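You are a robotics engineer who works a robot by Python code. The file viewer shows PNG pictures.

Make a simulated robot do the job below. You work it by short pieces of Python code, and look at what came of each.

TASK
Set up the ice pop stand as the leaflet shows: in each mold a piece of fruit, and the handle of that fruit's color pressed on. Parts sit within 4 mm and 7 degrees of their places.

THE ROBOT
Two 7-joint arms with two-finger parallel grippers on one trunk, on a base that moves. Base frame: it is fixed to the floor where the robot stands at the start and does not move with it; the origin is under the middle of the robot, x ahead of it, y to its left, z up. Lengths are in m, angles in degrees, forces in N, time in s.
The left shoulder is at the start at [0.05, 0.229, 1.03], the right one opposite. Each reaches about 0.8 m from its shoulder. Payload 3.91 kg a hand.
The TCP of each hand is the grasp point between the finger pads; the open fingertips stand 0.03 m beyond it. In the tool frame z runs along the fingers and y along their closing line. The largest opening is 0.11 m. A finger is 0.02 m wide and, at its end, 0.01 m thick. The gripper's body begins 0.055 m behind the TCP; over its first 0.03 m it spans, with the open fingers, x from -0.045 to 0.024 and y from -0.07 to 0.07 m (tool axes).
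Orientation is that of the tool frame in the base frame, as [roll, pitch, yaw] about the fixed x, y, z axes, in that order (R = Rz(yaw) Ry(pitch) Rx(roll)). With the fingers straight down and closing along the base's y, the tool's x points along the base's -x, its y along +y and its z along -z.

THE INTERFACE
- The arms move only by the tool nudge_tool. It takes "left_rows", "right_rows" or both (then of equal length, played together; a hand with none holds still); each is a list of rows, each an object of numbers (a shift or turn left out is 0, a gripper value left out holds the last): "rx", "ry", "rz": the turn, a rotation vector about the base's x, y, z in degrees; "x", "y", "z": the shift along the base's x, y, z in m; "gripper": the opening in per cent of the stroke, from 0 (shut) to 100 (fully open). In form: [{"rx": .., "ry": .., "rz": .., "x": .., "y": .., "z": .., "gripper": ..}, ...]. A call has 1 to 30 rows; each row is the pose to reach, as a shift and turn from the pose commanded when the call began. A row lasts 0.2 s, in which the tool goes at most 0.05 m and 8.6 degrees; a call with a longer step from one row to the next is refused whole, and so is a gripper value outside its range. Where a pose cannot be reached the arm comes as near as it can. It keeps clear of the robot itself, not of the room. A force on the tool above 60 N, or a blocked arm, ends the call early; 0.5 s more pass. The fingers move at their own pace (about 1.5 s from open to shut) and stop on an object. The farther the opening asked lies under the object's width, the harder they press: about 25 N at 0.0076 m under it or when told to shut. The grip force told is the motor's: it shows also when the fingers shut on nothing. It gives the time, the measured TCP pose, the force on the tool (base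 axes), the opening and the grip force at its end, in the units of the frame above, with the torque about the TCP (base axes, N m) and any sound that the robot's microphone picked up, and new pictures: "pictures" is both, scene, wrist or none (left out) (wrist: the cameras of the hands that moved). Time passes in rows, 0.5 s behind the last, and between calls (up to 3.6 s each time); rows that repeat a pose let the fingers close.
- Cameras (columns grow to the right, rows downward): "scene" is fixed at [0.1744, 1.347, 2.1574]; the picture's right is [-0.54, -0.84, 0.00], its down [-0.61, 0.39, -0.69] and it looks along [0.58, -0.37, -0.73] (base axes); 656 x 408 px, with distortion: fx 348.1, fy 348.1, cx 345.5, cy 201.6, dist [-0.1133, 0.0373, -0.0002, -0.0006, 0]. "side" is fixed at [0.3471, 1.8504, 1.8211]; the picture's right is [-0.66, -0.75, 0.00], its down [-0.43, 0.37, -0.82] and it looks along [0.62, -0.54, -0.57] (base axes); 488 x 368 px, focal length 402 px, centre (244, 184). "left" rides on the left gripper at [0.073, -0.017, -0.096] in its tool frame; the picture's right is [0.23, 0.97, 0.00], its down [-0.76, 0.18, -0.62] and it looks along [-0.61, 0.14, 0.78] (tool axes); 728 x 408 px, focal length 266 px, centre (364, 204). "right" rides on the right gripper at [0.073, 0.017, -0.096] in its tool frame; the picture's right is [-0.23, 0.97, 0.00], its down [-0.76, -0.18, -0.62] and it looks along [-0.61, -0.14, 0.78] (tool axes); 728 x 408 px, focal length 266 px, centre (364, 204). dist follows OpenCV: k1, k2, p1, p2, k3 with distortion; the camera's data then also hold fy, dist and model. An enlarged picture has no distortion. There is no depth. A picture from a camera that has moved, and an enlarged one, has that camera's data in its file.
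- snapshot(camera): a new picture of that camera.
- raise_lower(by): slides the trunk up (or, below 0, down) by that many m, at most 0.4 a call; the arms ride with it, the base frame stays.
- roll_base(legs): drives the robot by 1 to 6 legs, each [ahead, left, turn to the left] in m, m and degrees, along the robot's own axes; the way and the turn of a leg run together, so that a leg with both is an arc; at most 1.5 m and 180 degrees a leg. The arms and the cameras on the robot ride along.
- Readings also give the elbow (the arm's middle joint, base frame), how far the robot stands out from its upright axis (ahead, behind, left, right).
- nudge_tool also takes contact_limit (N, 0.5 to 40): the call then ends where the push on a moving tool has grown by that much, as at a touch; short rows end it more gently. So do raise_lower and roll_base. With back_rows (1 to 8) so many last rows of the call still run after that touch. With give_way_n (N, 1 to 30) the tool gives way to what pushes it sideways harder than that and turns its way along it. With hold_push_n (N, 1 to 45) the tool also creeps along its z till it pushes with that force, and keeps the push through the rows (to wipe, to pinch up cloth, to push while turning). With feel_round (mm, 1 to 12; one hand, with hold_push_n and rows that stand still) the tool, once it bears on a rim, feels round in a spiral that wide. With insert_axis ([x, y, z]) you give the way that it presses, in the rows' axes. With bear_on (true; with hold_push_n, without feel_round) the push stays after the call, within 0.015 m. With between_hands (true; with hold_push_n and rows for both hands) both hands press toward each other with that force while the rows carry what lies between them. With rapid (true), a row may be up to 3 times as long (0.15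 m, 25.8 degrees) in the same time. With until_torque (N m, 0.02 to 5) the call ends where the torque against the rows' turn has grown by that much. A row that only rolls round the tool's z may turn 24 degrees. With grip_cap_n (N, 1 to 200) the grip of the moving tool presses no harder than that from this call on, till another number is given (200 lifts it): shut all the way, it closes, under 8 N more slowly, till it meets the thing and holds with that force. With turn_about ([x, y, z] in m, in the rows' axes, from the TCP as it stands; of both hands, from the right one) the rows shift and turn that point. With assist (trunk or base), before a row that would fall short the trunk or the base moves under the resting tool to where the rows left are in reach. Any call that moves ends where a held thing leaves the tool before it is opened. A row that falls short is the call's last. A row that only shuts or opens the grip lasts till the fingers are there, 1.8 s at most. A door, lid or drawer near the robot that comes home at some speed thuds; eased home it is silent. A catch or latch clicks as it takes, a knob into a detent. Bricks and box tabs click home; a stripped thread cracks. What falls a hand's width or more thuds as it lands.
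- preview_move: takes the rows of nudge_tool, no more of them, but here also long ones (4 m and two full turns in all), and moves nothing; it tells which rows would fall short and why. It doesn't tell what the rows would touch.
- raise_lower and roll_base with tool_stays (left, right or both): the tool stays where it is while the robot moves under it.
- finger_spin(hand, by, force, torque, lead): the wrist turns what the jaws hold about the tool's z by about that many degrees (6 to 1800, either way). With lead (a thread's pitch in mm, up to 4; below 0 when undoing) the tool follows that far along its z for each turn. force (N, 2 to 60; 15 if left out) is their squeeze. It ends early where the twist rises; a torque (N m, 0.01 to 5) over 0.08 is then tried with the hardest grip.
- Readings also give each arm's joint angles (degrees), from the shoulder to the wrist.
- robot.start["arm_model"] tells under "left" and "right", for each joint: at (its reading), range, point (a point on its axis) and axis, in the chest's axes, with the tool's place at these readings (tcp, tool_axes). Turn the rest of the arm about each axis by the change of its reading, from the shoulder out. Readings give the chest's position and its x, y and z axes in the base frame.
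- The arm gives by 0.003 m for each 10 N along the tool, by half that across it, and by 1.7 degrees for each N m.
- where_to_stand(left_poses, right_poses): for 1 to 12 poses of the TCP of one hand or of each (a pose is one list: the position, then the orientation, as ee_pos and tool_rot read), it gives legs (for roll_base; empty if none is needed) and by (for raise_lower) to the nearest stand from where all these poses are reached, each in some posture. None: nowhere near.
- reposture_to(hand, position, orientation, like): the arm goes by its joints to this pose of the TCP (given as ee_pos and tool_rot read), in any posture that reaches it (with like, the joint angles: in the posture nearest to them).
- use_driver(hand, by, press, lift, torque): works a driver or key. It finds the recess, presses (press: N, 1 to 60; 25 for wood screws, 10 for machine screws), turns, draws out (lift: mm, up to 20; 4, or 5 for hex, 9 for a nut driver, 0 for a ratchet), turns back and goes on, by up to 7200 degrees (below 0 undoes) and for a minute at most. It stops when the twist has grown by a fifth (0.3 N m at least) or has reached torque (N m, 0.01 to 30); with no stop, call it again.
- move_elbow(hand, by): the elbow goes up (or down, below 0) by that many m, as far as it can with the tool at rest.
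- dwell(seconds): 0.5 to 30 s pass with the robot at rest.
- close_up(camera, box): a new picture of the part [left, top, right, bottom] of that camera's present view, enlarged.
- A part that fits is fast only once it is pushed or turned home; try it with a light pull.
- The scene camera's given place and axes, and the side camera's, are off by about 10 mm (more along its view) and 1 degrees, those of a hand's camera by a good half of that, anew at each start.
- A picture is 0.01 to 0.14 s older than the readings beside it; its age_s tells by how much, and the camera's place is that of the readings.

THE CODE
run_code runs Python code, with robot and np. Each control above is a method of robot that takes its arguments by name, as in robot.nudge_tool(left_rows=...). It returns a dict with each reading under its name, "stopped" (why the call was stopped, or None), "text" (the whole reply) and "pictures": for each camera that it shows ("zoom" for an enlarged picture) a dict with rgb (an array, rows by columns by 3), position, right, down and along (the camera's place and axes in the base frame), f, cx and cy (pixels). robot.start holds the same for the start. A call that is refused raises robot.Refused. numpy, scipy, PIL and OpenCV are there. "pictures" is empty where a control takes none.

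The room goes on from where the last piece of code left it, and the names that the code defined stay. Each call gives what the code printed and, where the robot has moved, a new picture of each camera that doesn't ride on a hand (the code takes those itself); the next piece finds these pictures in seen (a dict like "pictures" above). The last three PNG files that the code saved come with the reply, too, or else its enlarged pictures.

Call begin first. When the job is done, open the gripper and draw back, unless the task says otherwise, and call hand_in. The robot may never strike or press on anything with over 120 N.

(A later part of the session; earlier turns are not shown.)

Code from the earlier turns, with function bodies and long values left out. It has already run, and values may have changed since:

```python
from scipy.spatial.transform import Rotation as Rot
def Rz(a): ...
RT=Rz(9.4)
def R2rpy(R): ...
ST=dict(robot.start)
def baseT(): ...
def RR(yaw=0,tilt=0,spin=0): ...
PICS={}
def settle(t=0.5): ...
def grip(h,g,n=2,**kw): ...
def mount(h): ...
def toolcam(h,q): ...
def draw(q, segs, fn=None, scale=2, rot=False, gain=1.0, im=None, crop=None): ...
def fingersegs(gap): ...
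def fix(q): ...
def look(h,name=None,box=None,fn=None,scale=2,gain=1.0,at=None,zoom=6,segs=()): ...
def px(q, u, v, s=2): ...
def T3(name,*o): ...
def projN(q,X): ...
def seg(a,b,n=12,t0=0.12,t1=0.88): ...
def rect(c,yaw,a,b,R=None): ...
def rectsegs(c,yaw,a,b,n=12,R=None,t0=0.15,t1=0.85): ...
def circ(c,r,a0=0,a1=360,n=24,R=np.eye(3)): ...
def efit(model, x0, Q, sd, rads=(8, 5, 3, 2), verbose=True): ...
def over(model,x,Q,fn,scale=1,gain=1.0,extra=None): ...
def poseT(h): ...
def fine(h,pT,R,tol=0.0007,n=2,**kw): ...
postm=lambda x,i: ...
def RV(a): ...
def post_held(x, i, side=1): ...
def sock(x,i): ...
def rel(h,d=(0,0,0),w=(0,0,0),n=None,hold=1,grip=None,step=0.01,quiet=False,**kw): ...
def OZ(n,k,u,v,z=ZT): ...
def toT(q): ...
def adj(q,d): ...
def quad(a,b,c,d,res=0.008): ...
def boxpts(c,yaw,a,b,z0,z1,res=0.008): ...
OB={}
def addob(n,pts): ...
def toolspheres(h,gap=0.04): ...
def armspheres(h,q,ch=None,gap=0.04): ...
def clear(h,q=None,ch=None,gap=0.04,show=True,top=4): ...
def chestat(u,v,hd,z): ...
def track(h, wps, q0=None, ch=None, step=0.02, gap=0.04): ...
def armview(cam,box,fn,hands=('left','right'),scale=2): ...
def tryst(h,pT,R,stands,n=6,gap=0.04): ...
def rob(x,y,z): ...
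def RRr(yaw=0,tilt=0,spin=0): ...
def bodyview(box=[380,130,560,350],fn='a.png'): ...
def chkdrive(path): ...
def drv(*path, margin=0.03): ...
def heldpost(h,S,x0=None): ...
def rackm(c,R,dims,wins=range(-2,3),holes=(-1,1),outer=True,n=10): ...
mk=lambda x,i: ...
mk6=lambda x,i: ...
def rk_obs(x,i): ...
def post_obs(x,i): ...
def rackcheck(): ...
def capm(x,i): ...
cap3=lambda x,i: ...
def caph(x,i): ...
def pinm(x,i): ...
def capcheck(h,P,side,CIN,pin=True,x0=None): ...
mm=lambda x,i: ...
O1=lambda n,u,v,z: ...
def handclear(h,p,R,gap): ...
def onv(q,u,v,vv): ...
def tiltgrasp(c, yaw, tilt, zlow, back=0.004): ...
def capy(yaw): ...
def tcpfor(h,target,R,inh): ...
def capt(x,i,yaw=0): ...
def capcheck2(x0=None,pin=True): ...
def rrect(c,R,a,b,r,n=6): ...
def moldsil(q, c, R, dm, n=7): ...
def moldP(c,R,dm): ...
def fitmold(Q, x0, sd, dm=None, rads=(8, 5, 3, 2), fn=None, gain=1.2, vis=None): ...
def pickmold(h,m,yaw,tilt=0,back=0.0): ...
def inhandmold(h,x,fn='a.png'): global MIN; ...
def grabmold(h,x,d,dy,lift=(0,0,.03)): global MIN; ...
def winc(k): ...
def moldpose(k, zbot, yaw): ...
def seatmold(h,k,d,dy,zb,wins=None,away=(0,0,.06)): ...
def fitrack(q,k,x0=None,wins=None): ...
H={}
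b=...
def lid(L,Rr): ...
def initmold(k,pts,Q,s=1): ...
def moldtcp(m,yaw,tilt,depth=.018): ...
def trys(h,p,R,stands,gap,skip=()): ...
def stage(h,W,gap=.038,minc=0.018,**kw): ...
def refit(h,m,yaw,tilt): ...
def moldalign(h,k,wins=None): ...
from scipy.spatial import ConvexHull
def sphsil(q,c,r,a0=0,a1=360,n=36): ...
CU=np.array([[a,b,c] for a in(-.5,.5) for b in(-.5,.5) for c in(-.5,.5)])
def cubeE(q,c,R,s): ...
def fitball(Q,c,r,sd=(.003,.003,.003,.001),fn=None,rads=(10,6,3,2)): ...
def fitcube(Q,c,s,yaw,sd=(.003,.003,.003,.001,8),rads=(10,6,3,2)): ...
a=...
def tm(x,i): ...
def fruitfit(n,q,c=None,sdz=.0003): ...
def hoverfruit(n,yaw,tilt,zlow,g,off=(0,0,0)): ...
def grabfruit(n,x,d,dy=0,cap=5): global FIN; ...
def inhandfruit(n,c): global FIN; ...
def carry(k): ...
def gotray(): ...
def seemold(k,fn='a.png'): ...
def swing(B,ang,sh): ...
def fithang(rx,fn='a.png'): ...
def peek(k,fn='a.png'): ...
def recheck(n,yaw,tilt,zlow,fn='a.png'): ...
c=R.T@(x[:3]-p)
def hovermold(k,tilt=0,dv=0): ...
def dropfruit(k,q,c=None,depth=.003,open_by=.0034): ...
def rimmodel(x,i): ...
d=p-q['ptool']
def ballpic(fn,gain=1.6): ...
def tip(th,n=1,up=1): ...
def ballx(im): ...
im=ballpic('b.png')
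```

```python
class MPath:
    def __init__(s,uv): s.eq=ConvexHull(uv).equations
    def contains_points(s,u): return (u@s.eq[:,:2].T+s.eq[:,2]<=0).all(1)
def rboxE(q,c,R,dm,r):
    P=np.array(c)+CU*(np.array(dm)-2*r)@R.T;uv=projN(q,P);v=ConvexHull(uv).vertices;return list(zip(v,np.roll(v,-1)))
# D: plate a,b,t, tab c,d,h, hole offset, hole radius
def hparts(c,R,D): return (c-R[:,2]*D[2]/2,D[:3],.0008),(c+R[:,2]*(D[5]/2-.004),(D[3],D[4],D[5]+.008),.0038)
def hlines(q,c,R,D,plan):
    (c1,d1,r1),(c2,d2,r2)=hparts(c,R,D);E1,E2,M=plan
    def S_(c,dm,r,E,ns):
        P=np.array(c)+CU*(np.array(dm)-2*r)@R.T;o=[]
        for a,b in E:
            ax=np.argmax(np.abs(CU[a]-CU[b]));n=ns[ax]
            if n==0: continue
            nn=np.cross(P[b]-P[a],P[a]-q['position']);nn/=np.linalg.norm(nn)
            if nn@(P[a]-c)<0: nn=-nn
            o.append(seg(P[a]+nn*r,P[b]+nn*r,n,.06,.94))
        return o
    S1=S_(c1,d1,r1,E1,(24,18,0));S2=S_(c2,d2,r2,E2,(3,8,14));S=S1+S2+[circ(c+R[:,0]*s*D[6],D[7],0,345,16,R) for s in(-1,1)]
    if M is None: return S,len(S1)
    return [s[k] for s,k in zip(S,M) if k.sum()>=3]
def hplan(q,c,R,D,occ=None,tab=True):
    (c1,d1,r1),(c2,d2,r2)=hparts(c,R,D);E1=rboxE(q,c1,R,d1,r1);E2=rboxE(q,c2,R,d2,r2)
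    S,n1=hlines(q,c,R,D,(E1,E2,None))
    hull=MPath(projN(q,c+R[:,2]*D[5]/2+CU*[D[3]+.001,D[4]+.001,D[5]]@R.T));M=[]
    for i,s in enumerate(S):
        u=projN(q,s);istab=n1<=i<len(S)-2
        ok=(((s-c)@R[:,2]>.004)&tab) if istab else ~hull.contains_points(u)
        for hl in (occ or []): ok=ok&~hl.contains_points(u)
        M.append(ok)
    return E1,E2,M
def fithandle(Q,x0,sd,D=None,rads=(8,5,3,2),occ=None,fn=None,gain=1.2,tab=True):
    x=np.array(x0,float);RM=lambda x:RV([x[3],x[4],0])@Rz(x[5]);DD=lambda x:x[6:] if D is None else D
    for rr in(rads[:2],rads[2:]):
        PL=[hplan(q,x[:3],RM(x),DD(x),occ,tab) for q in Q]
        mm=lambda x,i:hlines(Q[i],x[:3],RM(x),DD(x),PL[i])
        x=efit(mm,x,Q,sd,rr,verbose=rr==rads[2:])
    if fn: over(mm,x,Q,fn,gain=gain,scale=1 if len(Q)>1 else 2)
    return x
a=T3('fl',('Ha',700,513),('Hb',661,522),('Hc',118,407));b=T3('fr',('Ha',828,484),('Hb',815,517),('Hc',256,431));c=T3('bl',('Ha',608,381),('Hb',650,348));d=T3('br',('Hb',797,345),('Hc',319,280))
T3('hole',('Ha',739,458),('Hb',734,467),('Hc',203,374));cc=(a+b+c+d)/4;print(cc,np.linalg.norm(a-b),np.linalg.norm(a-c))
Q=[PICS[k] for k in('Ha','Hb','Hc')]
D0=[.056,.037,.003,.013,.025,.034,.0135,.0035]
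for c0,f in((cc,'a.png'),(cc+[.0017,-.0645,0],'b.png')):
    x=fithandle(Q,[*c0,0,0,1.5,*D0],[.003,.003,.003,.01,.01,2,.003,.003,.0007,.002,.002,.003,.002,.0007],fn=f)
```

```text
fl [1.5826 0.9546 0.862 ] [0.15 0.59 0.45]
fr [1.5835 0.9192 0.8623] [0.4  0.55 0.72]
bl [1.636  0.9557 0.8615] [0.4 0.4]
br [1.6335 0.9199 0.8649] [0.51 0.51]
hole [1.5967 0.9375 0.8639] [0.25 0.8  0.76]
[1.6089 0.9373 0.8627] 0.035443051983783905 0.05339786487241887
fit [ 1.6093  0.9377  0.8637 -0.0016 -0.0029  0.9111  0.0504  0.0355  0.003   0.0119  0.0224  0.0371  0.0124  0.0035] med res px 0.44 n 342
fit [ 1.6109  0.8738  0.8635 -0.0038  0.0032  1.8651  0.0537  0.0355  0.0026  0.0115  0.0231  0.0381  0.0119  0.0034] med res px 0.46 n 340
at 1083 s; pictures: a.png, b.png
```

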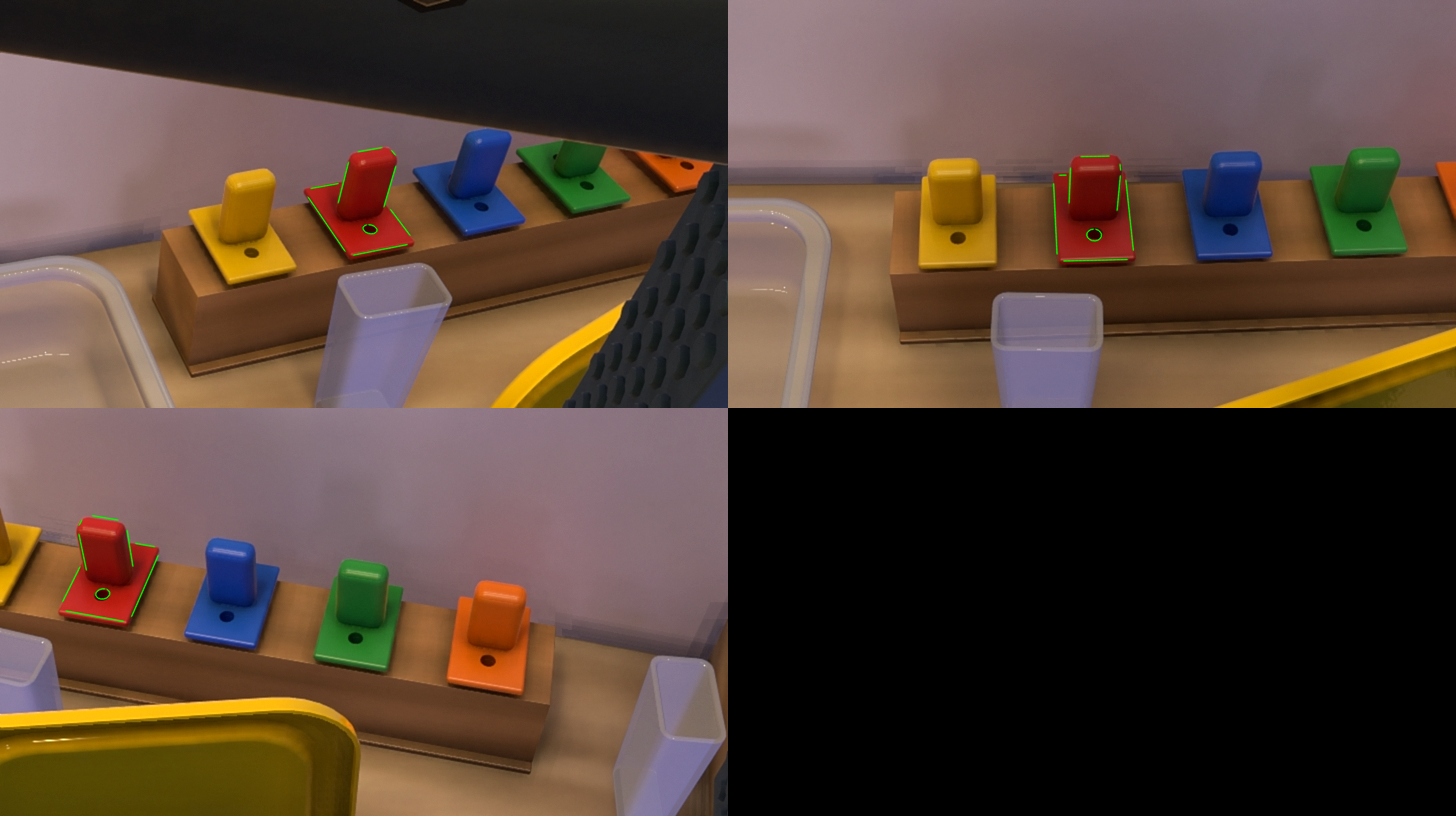

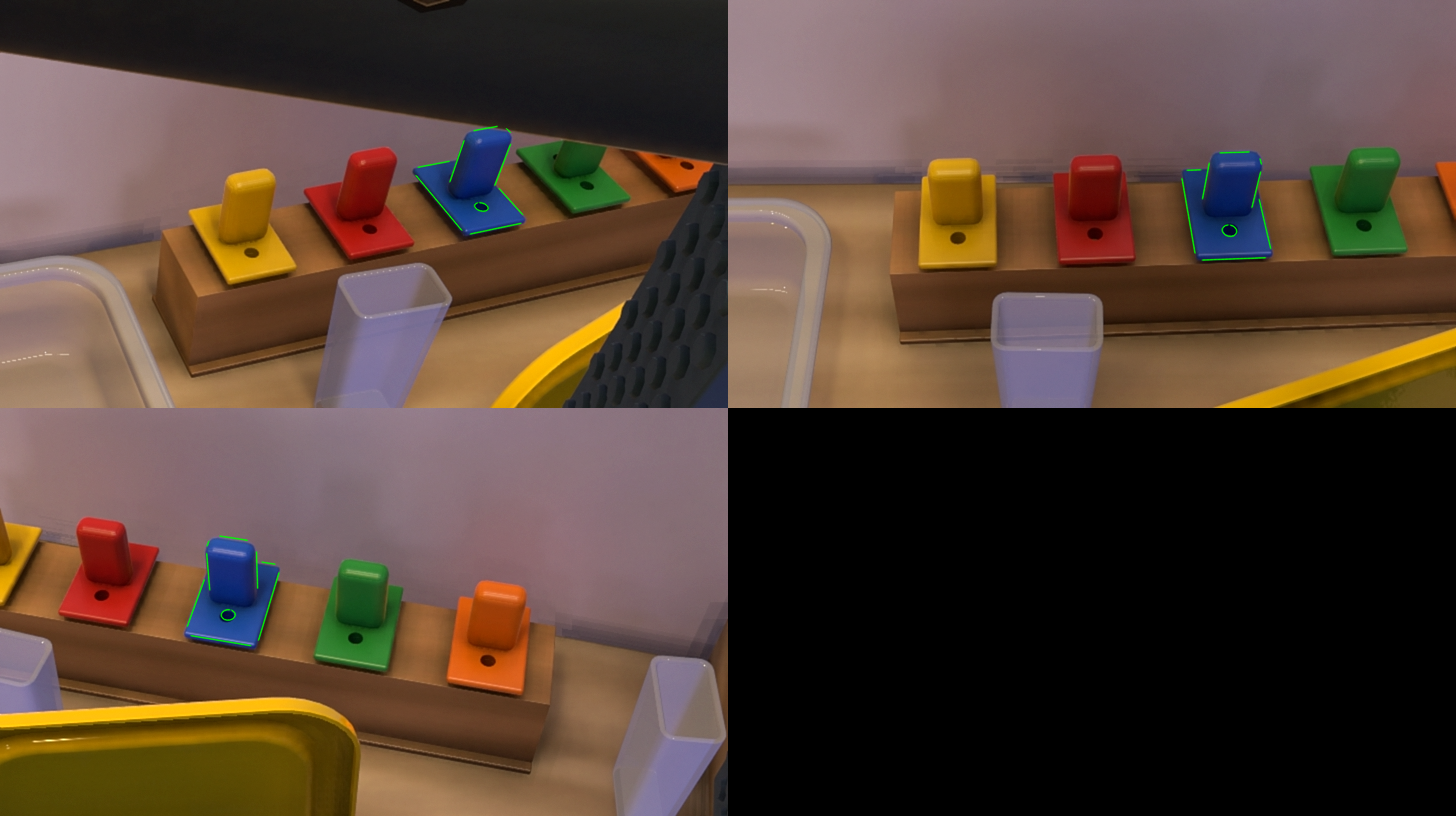

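```python
HD=np.array([.054,.0358,.003,.012,.023,.0375,.012,.0035])
HP={n:np.array([H[n][0]-.0005,H[n][1]+.0005,.8635,0,0,1.5]) for n in H}
def htcp(x,tilt,zc=.020,zt=.018):
    # the point of the tab zc above the plate lies at tool z = zt
    R=RR(x[5],tilt);return np.array([x[0],x[1],x[2]+zc])-(RT.T@R)[:,2]*zt,R
keep=OB.pop('handles')
for n in HP:
    for t in (0,5,10):
        p,R=htcp(HP[n],t);print(n,t,np.round(p,3),handclear('left',p,R,.034))
p,R=htcp(HP['orange'],5);trys('left',p,R,[(0.772,.76,-77,1.19),(0.772,.76,-77,1.25),(0.772,.70,-77,1.19)],.034)
OB['handles']=keep
for k in(-2,0,2):
    p,R=htcp([*winc(k)[:2],.9035,0,0,0],5);trys('left',p,R,[(0.466,winc(k)[1]+.1,-77,1.2),(0.466,winc(k)[1]+.27,-77,1.2)],.034,skip=['stand'])
```

```text
yellow 0 [1.608 1.002 0.902] [(0.03, 'lbox'), (0.032, 'wallB'), (0.073, 'lids')]
yellow 5 [1.606 1.002 0.901] [(0.03, 'lbox'), (0.042, 'wallB'), (0.061, 'lids')]
yellow 10 [1.605 1.002 0.901] [(0.03, 'lbox'), (0.05, 'lids'), (0.05, 'wallB')]
red 0 [1.61  0.938 0.902] [(0.031, 'wallB'), (0.056, 'lids'), (0.089, 'lbox')]
red 5 [1.608 0.938 0.901] [(0.041, 'wallB'), (0.044, 'lids'), (0.089, 'lbox')]
red 10 [1.607 0.938 0.901] [(0.032, 'lids'), (0.048, 'wallB'), (0.089, 'lbox')]
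blue 0 [1.611 0.873 0.902] [(0.029, 'wallB'), (0.041, 'lids'), (0.152, 'lbox')]
blue 5 [1.61  0.873 0.901] [(0.028, 'lids'), (0.039, 'wallB'), (0.152, 'lbox')]
blue 10 [1.608 0.873 0.901] [(0.016, 'lids'), (0.047, 'wallB'), (0.152, 'lbox')]
green 0 [1.613 0.808 0.902] [(0.027, 'wallB'), (0.028, 'lids'), (0.129, 'ice')]
green 5 [1.611 0.808 0.901] [(0.015, 'lids'), (0.037, 'wallB'), (0.126, 'ice')]
green 10 [1.61  0.808 0.901] [(0.003, 'lids'), (0.045, 'wallB'), (0.124, 'ice')]
orange 0 [1.615 0.746 0.902] [(0.025, 'wallB'), (0.057, 'lids'), (0.075, 'ice')]
orange 5 [1.613 0.746 0.901] [(0.036, 'wallB'), (0.05, 'lids'), (0.07, 'ice')]
orange 10 [1.612 0.746 0.901] [(0.043, 'wallB'), (0.044, 'lids'), (0.067, 'ice')]
hand [1.6132 0.7462 0.9014] [(0.036, 'wallB'), (0.05, 'lids'), (0.07, 'ice')]
   (0.772, 0.76, -77, 1.19) [ 19.  87. -46.  31. 110. -69.  18.] [1.3124 0.8095 1.1653] [(0.045, 'wallB'), (0.078, 'lunch')]
   (0.772, 0.76, -77, 1.19) [  5.  86. -27.  31. 105. -71.  19.] [1.3116 0.8118 1.1598] [(0.045, 'wallB'), (0.077, 'lunch')]
   (0.772, 0.76, -77, 1.25) [ 36.  72. -50.   8. 100. -69.   8.] [1.3063 0.7559 1.1694] [(0.046, 'wallB'), (0.05, 'lunch')]
   (0.772, 0.76, -77, 1.25) [ 40.  73. -76.   8. 122. -68.   7.] [1.3064 0.7556 1.17  ] [(0.046, 'wallB'), (0.051, 'lunch')]
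   (0.772, 0.7, -77, 1.19) [ 29.  92. -78.  29. 135. -65.   8.] [1.3108 0.7637 1.1822] [(0.045, 'wallB'), (0.065, 'lunch')]
hand [1.1116 0.3648 0.9414] [(0.078, 'bus'), (0.109, 'lunch'), (0.352, 'ice')]
   (0.466, np.float64(0.4648), -77, 1.2) [ 61. 111. -84. 102.  91. -65.  70.] [0.971  0.6126 1.2472] [(0.146, 'bus'), (0.193, 'lunch')]
   (0.466, np.float64(0.4648), -77, 1.2) [ 44. 112. -74. 102.  96. -58.  69.] [0.9721 0.5978 1.2755] [(0.146, 'bus'), (0.193, 'lunch')]
   (0.466, np.float64(0.6348), -77, 1.2) [ 61.  82. -70.  83.  82. -80.  78.] [1.0098 0.6495 1.1762] [(0.146, 'bus'), (0.193, 'lunch')]
hand [1.1116 0.4568 0.9414] [(0.109, 'lunch'), (0.164, 'bus'), (0.333, 'lids')]
   (0.466, np.float64(0.5568), -77, 1.2) [ 61. 111. -84. 102.  91. -65.  70.] [0.971  0.7046 1.2472] [(0.193, 'lunch'), (0.218, 'bus')]
   (0.466, np.float64(0.5568), -77, 1.2) [ 44. 112. -74. 102.  96. -58.  69.] [0.9721 0.6898 1.2755] [(0.193, 'lunch'), (0.218, 'bus')]
   (0.466, np.float64(0.7268), -77, 1.2) [ 61.  82. -70.  83.  82. -80.  78.] [1.0098 0.7415 1.1762] [(0.193, 'lunch'), (0.218, 'bus')]
hand [1.1116 0.5488 0.9414] [(0.109, 'lunch'), (0.254, 'bus'), (0.277, 'lids')]
   (0.466, np.float64(0.6487999999999999), -77, 1.2) [ 61. 111. -84. 102.  91. -65.  70.] [0.971  0.7966 1.2472] [(0.192, 'lunch'), (0.3, 'bus')]
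   (0.466, np.float64(0.6487999999999999), -77, 1.2) [ 44. 112. -74. 102.  96. -58.  69.] [0.9721 0.7818 1.2755] [(0.192, 'lunch'), (0.3, 'bus')]
   (0.466, np.float64(0.8188), -77, 1.2) [ 61.  82. -70.  83.  82. -80.  78.] [1.0098 0.8335 1.1762] [(0.192, 'lunch'), (0.3, 'bus')]
at 1083 s; pictures: none, as the robot has not moved
```

```python
TL=dict(yellow=10,red=10,blue=6,green=4,orange=8);KK=dict(red=2,orange=1,yellow=0,green=-1,blue=-2)
def goblock(n):
    b,hd=baseT();p,_=poseT('left');v=max(HP[n][1]+.02,.80)
    stage('left',[((1.11,max(p[1],.40),1.05),RR(R2rpy(poseT('left')[1])[2]%360-180,3)),((b[0]+.665,b[1]-.02,1.105),RR(0,10))],gap=.036,grip=32)
    drv((0.466,v,-77),(0.774,v,-77))
def hoverhandle(n):
    p,R=htcp(HP[n],TL[n])
    W=[((1.57,p[1],1.07),RR(0,10)),(p+[0,0,.11],R),(p+[0,0,.055],R)]
    track('left',W,gap=.036);stage('left',W,gap=.036,hold=1,minc=.012);settle()
goblock('red');hoverhandle('red')
q1=look('left','h1',at=HP['red'][:3]+[0,0,.012],zoom=2.6,fn='a.png',gain=1.2);look('left',fn='b.png');
```

```text
left clear [(0.116, 'stand', 'finger'), (0.145, 'lunch', 'finger'), (0.146, 'bus', 'hand'), (0.363, 'ice', 'finger')]
   q [81.2, 89.5, -71.5, 86.1, 90.1, -96.9, -16.1] z 1.1876
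left clear [(0.171, 'stand', 'finger'), (0.172, 'lunch', 'finger'), (0.287, 'lids', 'finger'), (0.34, 'bus', 'hand')]
   q [82.8, 123.6, -67.9, 102.7, 89.0, -99.3, 56.6] z 1.1868
drive worst (0.105, 'lids', 'finger', 'left')
baseT (array([0.4683, 0.9586]), -77.0) stands [0.428, 0.295, 0.68, 0.576] chest z 1.186
baseT (array([0.7788, 0.9575]), -77.2) stands [0.428, 0.295, 0.68, 0.576] chest z 1.1858
 track left err 0.0 worst (0.022, 'handles', 'finger') end q [ 76. 100. -91.  53.  95. -71.  32.] elbow [1.3061 1.0648 1.1934] end [(0.022, 'handles', 'finger'), (0.049, 'wallB', 'hand'), (0.069, 'lids', 'hand')]
left clear [(0.087, 'wallB', 'hand'), (0.125, 'lids', 'finger'), (0.14, 'handles', 'finger'), (0.207, 'lbox', 'finger')]
   q [77.9, 107.5, -69.6, 67.2, 84.2, -91.8, 36.6] z 1.1863
left clear [(0.05, 'wallB', 'hand'), (0.077, 'handles', 'finger'), (0.117, 'lids', 'hand'), (0.156, 'lbox', 'finger')]
   q [76.4, 101.4, -79.1, 54.5, 88.0, -81.0, 32.4] z 1.1864
left clear [(0.022, 'handles', 'finger'), (0.047, 'wallB', 'hand'), (0.069, 'lids', 'hand'), (0.116, 'lbox', 'finger')]
   q [73.9, 99.3, -89.5, 52.5, 95.9, -70.7, 32.2] z 1.1864
at 1098 s; pictures: scene, side, a.png, b.png
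```

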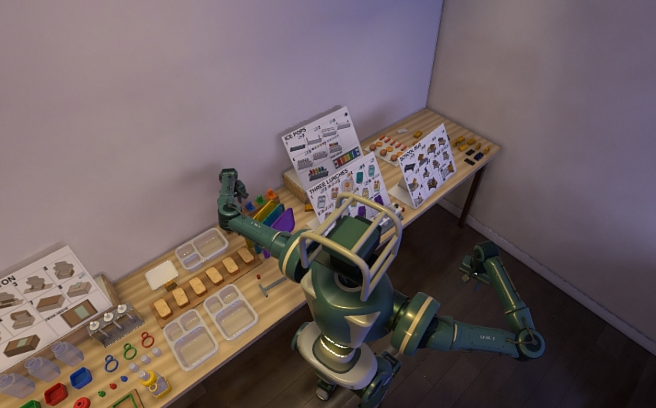

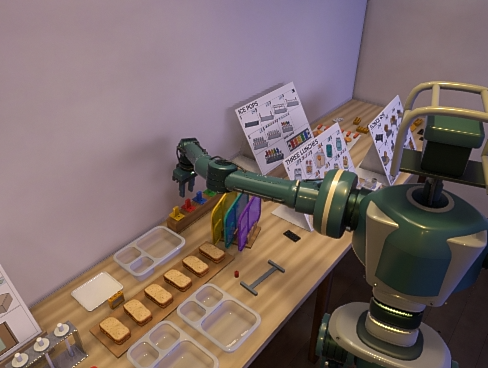

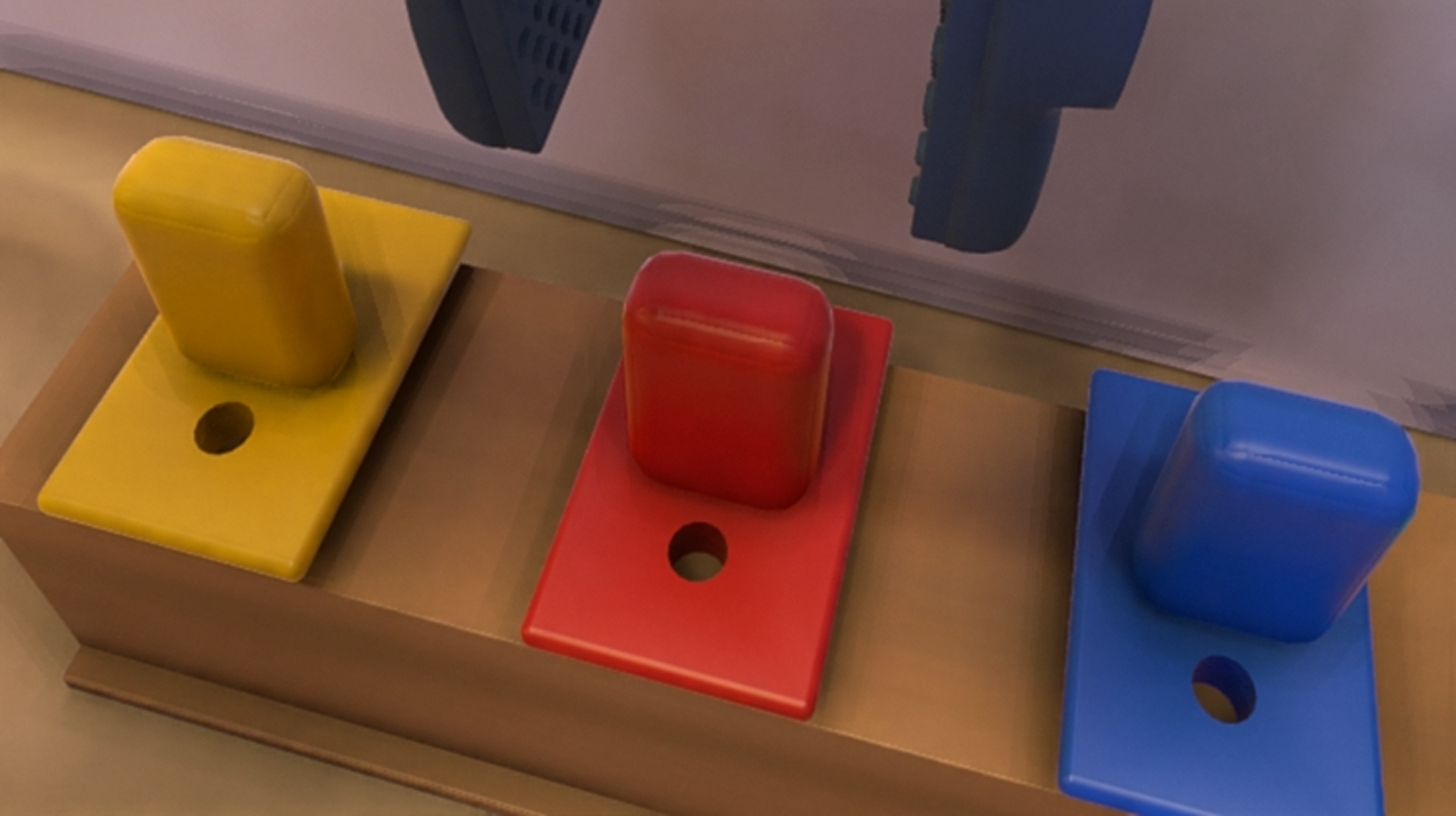

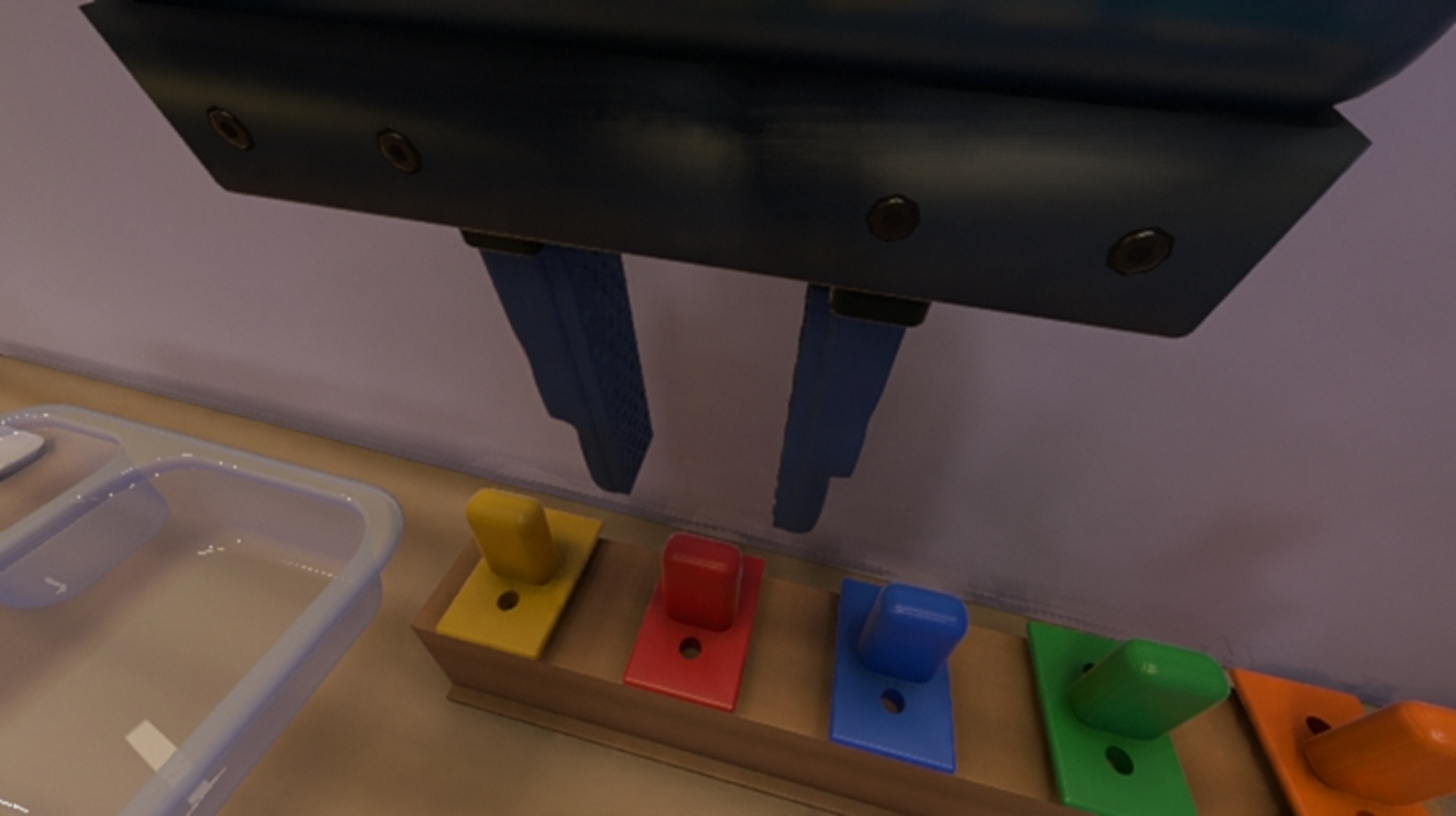

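```python
rel('left',[-.025,.07,0],step=.015,hold=1);settle()
q2=look('left','h2',at=HP['red'][:3]+[0,0,.012],zoom=2.8)
rel('left',[.025,-.07,0],step=.015,hold=1);settle()
x=fithandle([q1,q2],[*HP['red'],*HD],[.003,.003,.002,.01,.01,2,.001,.001,.0005,.001,.001,.002,.001,.0005],rads=(12,8,4,2))
D=x[6:];R_=Rz(x[5])
for qq,f in((q1,'a.png'),(q2,'b.png')): draw(qq,[(s,(0,255,0)) for s in hlines(qq,x[:3],R_,D,hplan(qq,x[:3],R_,D))],f,2,True,1.2)
```

```text
left [1.5826 1.0056 0.9552] [ 179.9   10.4 -178.3] F_T [0.1 0.6 0. ] M_T [-0.02 -0.02 -0.04] gap 0.0357
left [1.607  0.9357 0.9555] [ 179.8   10.1 -178.7] F_T [0.  0.3 0.4] M_T [-0.01  0.02  0.01] gap 0.0357
fit [ 1.6105  0.9372  0.8601 -0.005   0.0011  1.5329  0.054   0.0362 -0.0001  0.0116  0.0238  0.0398  0.0127  0.0037] med res px 0.30 n 206
at 1102 s; pictures: scene, side, a.png, b.png
```

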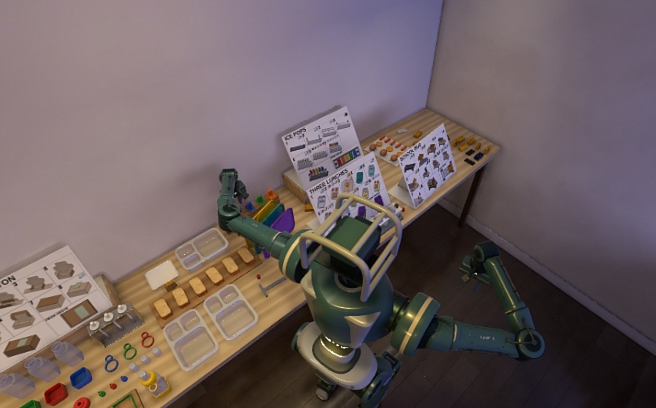

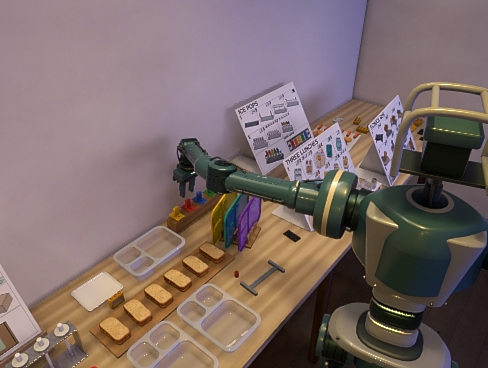

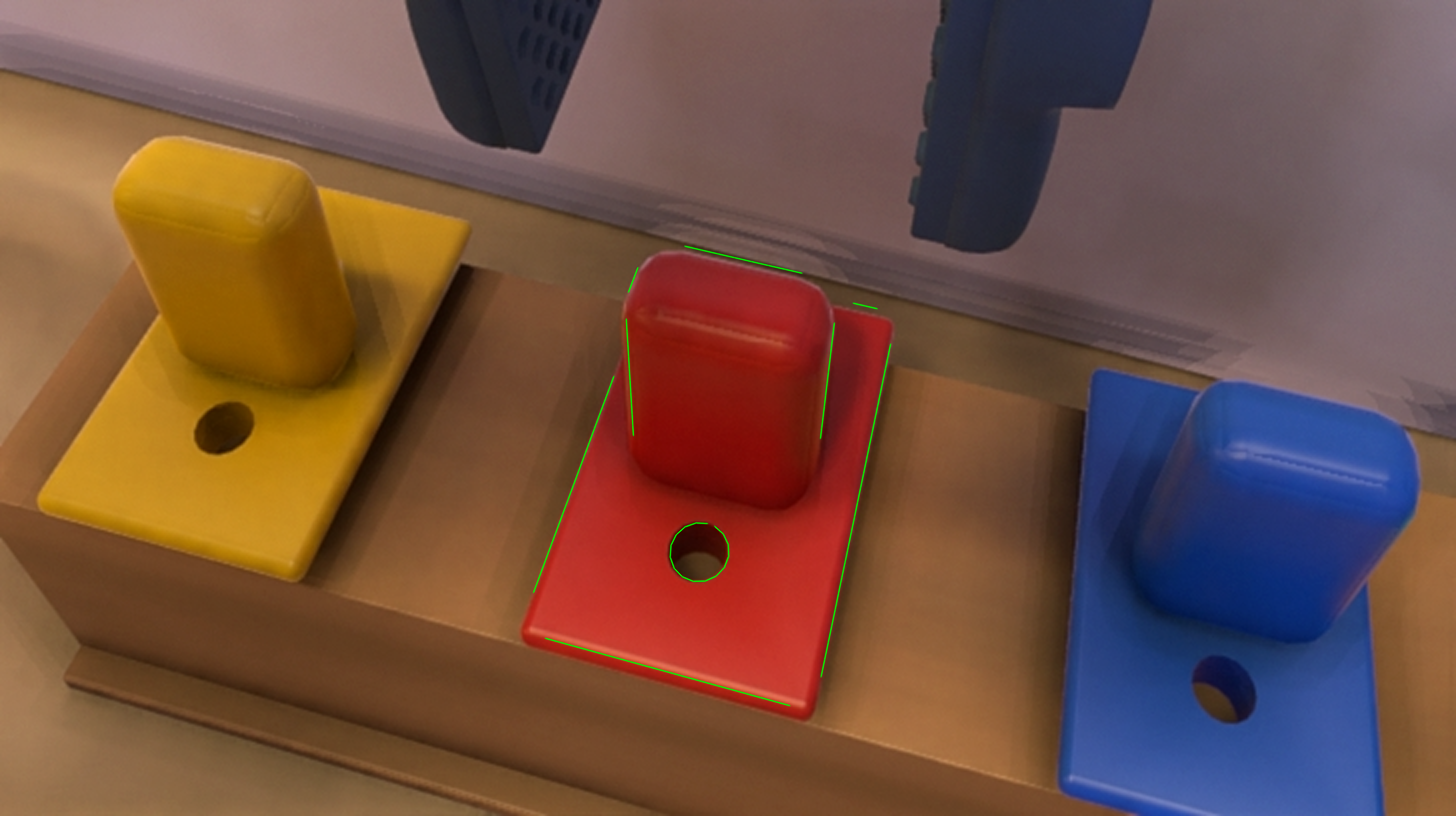

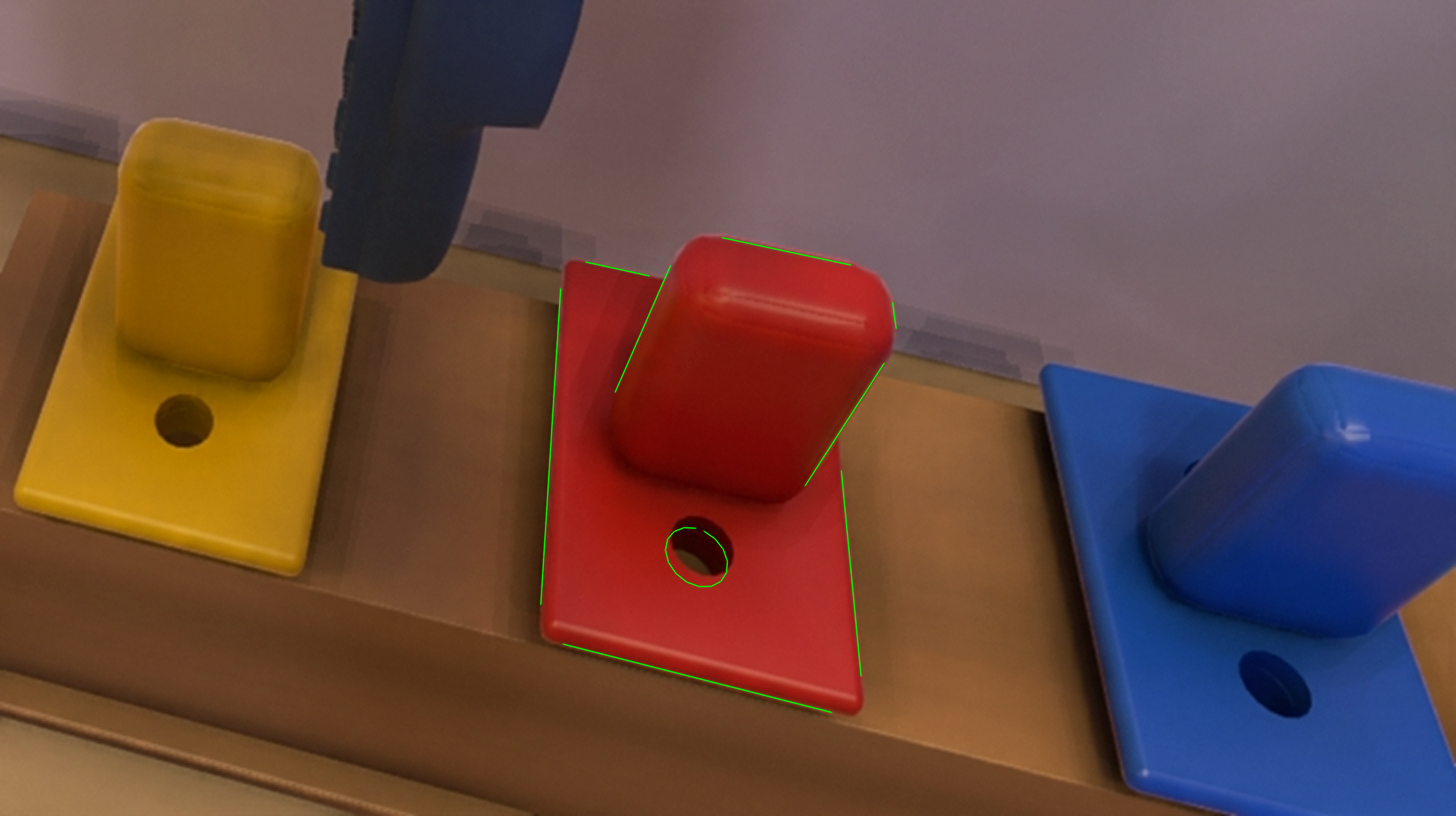

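```python
def multi(q,names,z=.863,D0=None,fn='a.png'):
    x=np.r_[np.concatenate([[HP[n][0],HP[n][1],1.5] for n in names]),D0];N=len(names)
    sd=[.002,.002,1]*N+[.001,.001,.0004,.001,.001,.002,.001,.0004]
    for rr in((10,6),(4,2),(2,1.5)):
        PL=[hplan(q,np.array([x[3*j],x[3*j+1],z]),Rz(x[3*j+2]),x[3*N:]) for j in range(N)]
        mm=lambda x,i:sum([hlines(q,np.array([x[3*j],x[3*j+1],z]),Rz(x[3*j+2]),x[3*N:],PL[j]) for j in range(N)],[])
        x=efit(mm,x,[q],sd,rr,verbose=rr[0]==2)
    over(mm,x,[q],fn,2,1.2);return x
xa=multi(q1,['yellow','red','blue'],D0=HD,fn='a.png');xb=multi(q2,['yellow','red','blue'],D0=HD,fn='b.png')
```

```text
fit [1.6069 1.0012 1.4732 1.6089 0.937  1.4873 1.6104 0.8729 1.8858 0.0537 0.0359 0.0038 0.0119 0.0237 0.0382 0.0122 0.0037] med res px 0.22 n 315
fit [1.6079 1.0015 1.5161 1.6097 0.9375 1.6653 1.6115 0.8732 1.6486 0.0536 0.0359 0.0037 0.0112 0.0237 0.0381 0.012  0.0037] med res px 0.22 n 302
at 1102 s; pictures: a.png, b.png
```

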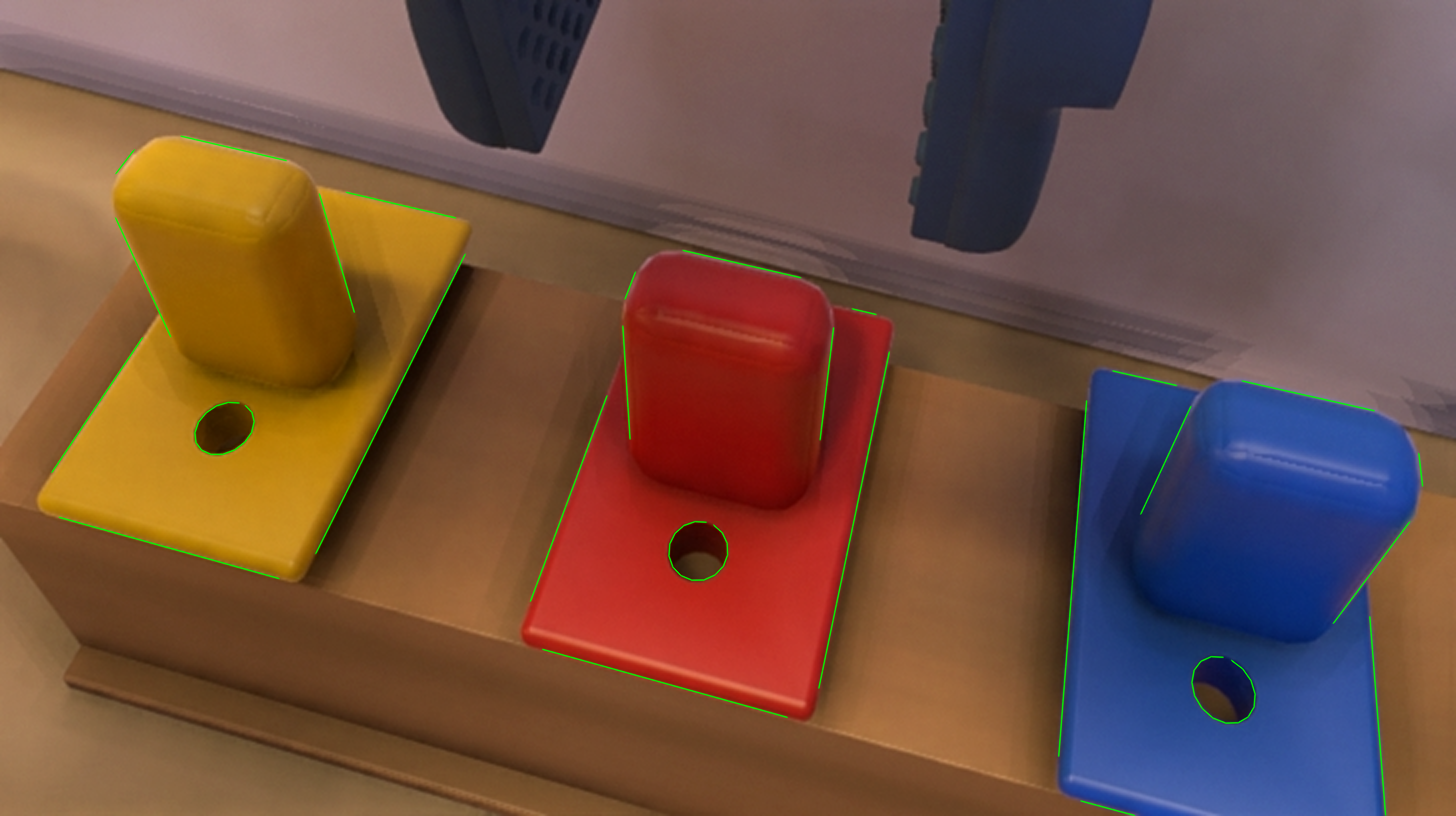

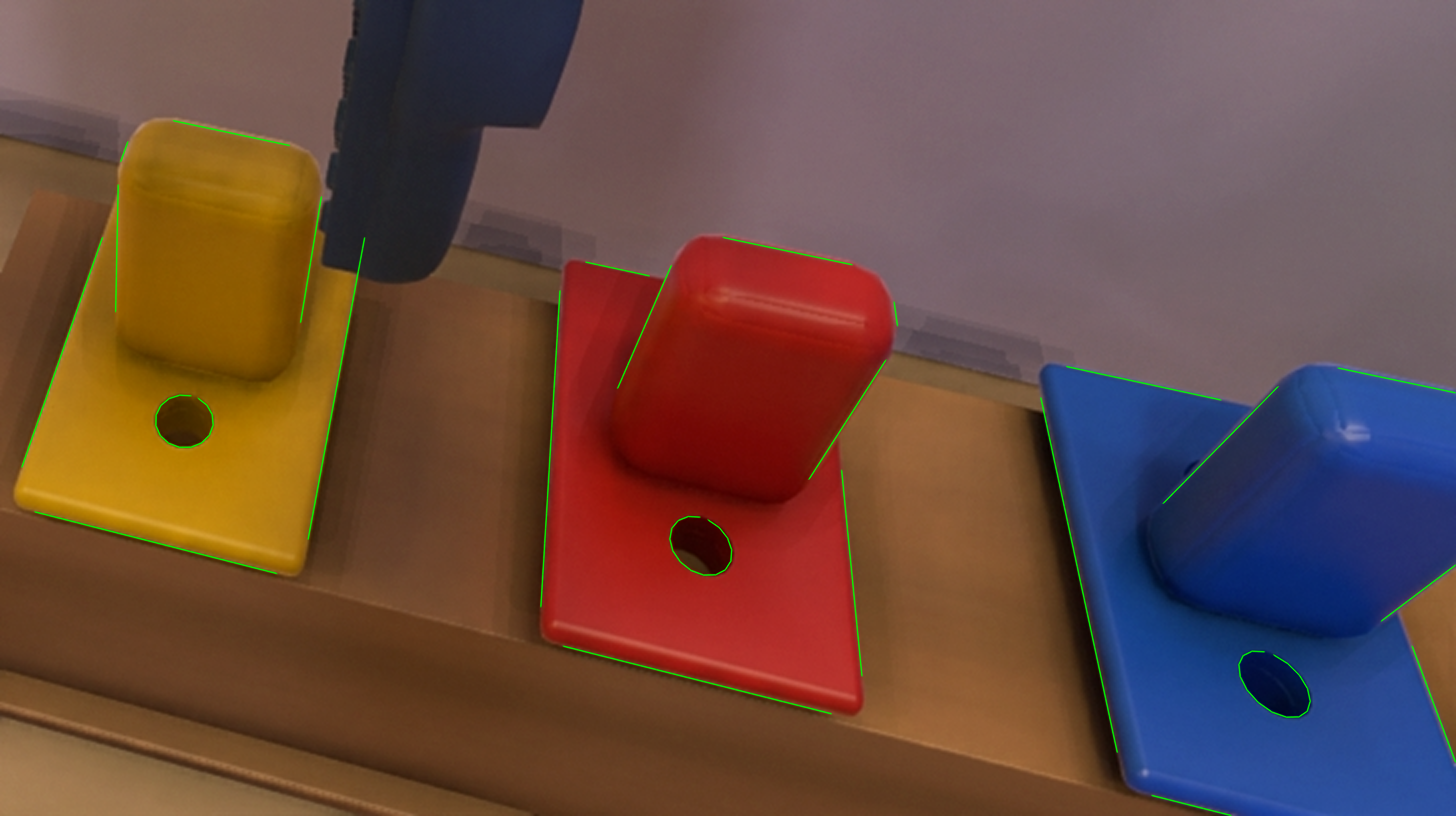

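```python
HD=np.array([.054,.036,.0038,.0118,.0238,.0383,.0122,.0037])
for n in HP: HP[n][2]=.862
def fingocc(q):
    gp=ST['left_finger_gap'];o=[]
    for s in(-1,1):
        F=np.array([[a,s*(gp/2+b),z] for a in(-.0115,.0115) for b,z in((-.0007,.031),(.011,.031),(.013,.02),(.017,.014),(.02,-.04),(-.0007,-.04))])
        o.append(MPath(projN(q,q['ptool']+F@q['Rtool'].T)))
    return o
def refith(n,fn='a.png'):
    q=look('left','hh',at=HP[n][:3]+[0,0,.012],zoom=2.6)
    x=fithandle([q],HP[n],[.002,.002,.0007,.01,.01,1],HD,rads=(12,8,4,2),occ=fingocc(q),fn=fn)
    p,R=htcp(x,TL[n]);dy=(x[5]-(R2rpy(q['Rtool'])[2]-180)+180)%360-180;d=p-q['ptool'];print('shift',d,'dyaw',dy,np.round(R2rpy(q['Rtool']),1));return x,d,dy
def inhandh(fn='a.png',sd=(.001,.001,.0007,1,1,1)):
    global HIN
    p,R=poseT('left');q=look('left','hi',at=p+R@HIN[0]+[0,0,0],zoom=2.3)
    Rm=q['Rtool']@HIN[1];yaw=np.degrees(np.arctan2(Rm[1,0],Rm[0,0]));rv=np.degrees(Rot.from_matrix(Rm@Rz(yaw).T).as_rotvec())
    y=fithandle([q],[*(q['ptool']+q['Rtool']@HIN[0]),rv[0],rv[1],yaw],sd,HD,rads=(8,5,3,2),occ=fingocc(q),fn=fn)
    Rm=RV([y[3],y[4],0])@Rz(y[5]);HIN=(q['Rtool'].T@(y[:3]-q['ptool']),q['Rtool'].T@Rm);print('in hand',HIN[0],np.round(R2rpy(HIN[1]),1));return y,q
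def grabhandle(n):
    global HIN
    x,d,dy=refith(n,None)
    r=rel('left',[d[0],d[1],d[2]+.024],[0,0,dy],step=.008,hold=2,contact_limit=3);assert not r['stopped'];settle()
    x,d,dy=refith(n,'b.png');assert np.abs(d[:2]).max()<.004
    rel('left',[d[0],d[1],0],[0,0,dy],quiet=True)
    r=rel('left',[0,0,d[2]],step=.005,hold=2,contact_limit=3);assert not r['stopped']
    grip('left',0,n=3,grip_cap_n=20);p,R=poseT('left');c=R.T@(x[:3]-p);c[1]=0;HIN=(c,R.T@Rz(x[5]))
    r=rel('left',[0,0,.012],step=.003,hold=2,contact_limit=4);settle();inhandh();return r
keep=OB.pop('handles');r=grabhandle('red')
```

```text
fit [ 1.6115  0.9371  0.862  -0.0028 -0.0043  1.5797] med res px 0.17 n 91
shift [ 0.0014  0.0009 -0.0556] dyaw 0.31327960552744116 [ 179.9   10.2 -178.7]
left [1.6092 0.9363 0.9251] [-180.    10.2 -178.3] F_T [0.2 0.1 0.5] M_T [0.   0.03 0.01] gap 0.0357
fit [ 1.6093  0.9374  0.8618 -0.0038 -0.0062  1.1771] med res px 0.36 n 106
shift [-0.0026  0.0008 -0.0253] dyaw -0.5640710069105808 [ 180.    10.2 -178.3]
left [1.6056 0.9374 0.9   ] [ 180.    10.1 -178.9] F_T [-0.2  0.1  1.4] M_T [ 0.03  0.   -0.02] gap 0.0357
left gap 0.0233 gf 19.0 F [-0.3, -1.3, 0.7]
left [1.6075 0.9372 0.9116] [-179.9   10.1 -178.9] F_T [ 0.4 -0.1  0.4] M_T [-0.08  0.   -0.01] gap 0.0233
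fit [ 1.6115  0.9372  0.8746 -1.173  -1.1547  0.3444] med res px 0.24 n 60
in hand [ 0.0022 -0.0002  0.0365] [ 178.6   -9.  -179.1]
at 1110 s; pictures: scene, side, b.png, a.png
```

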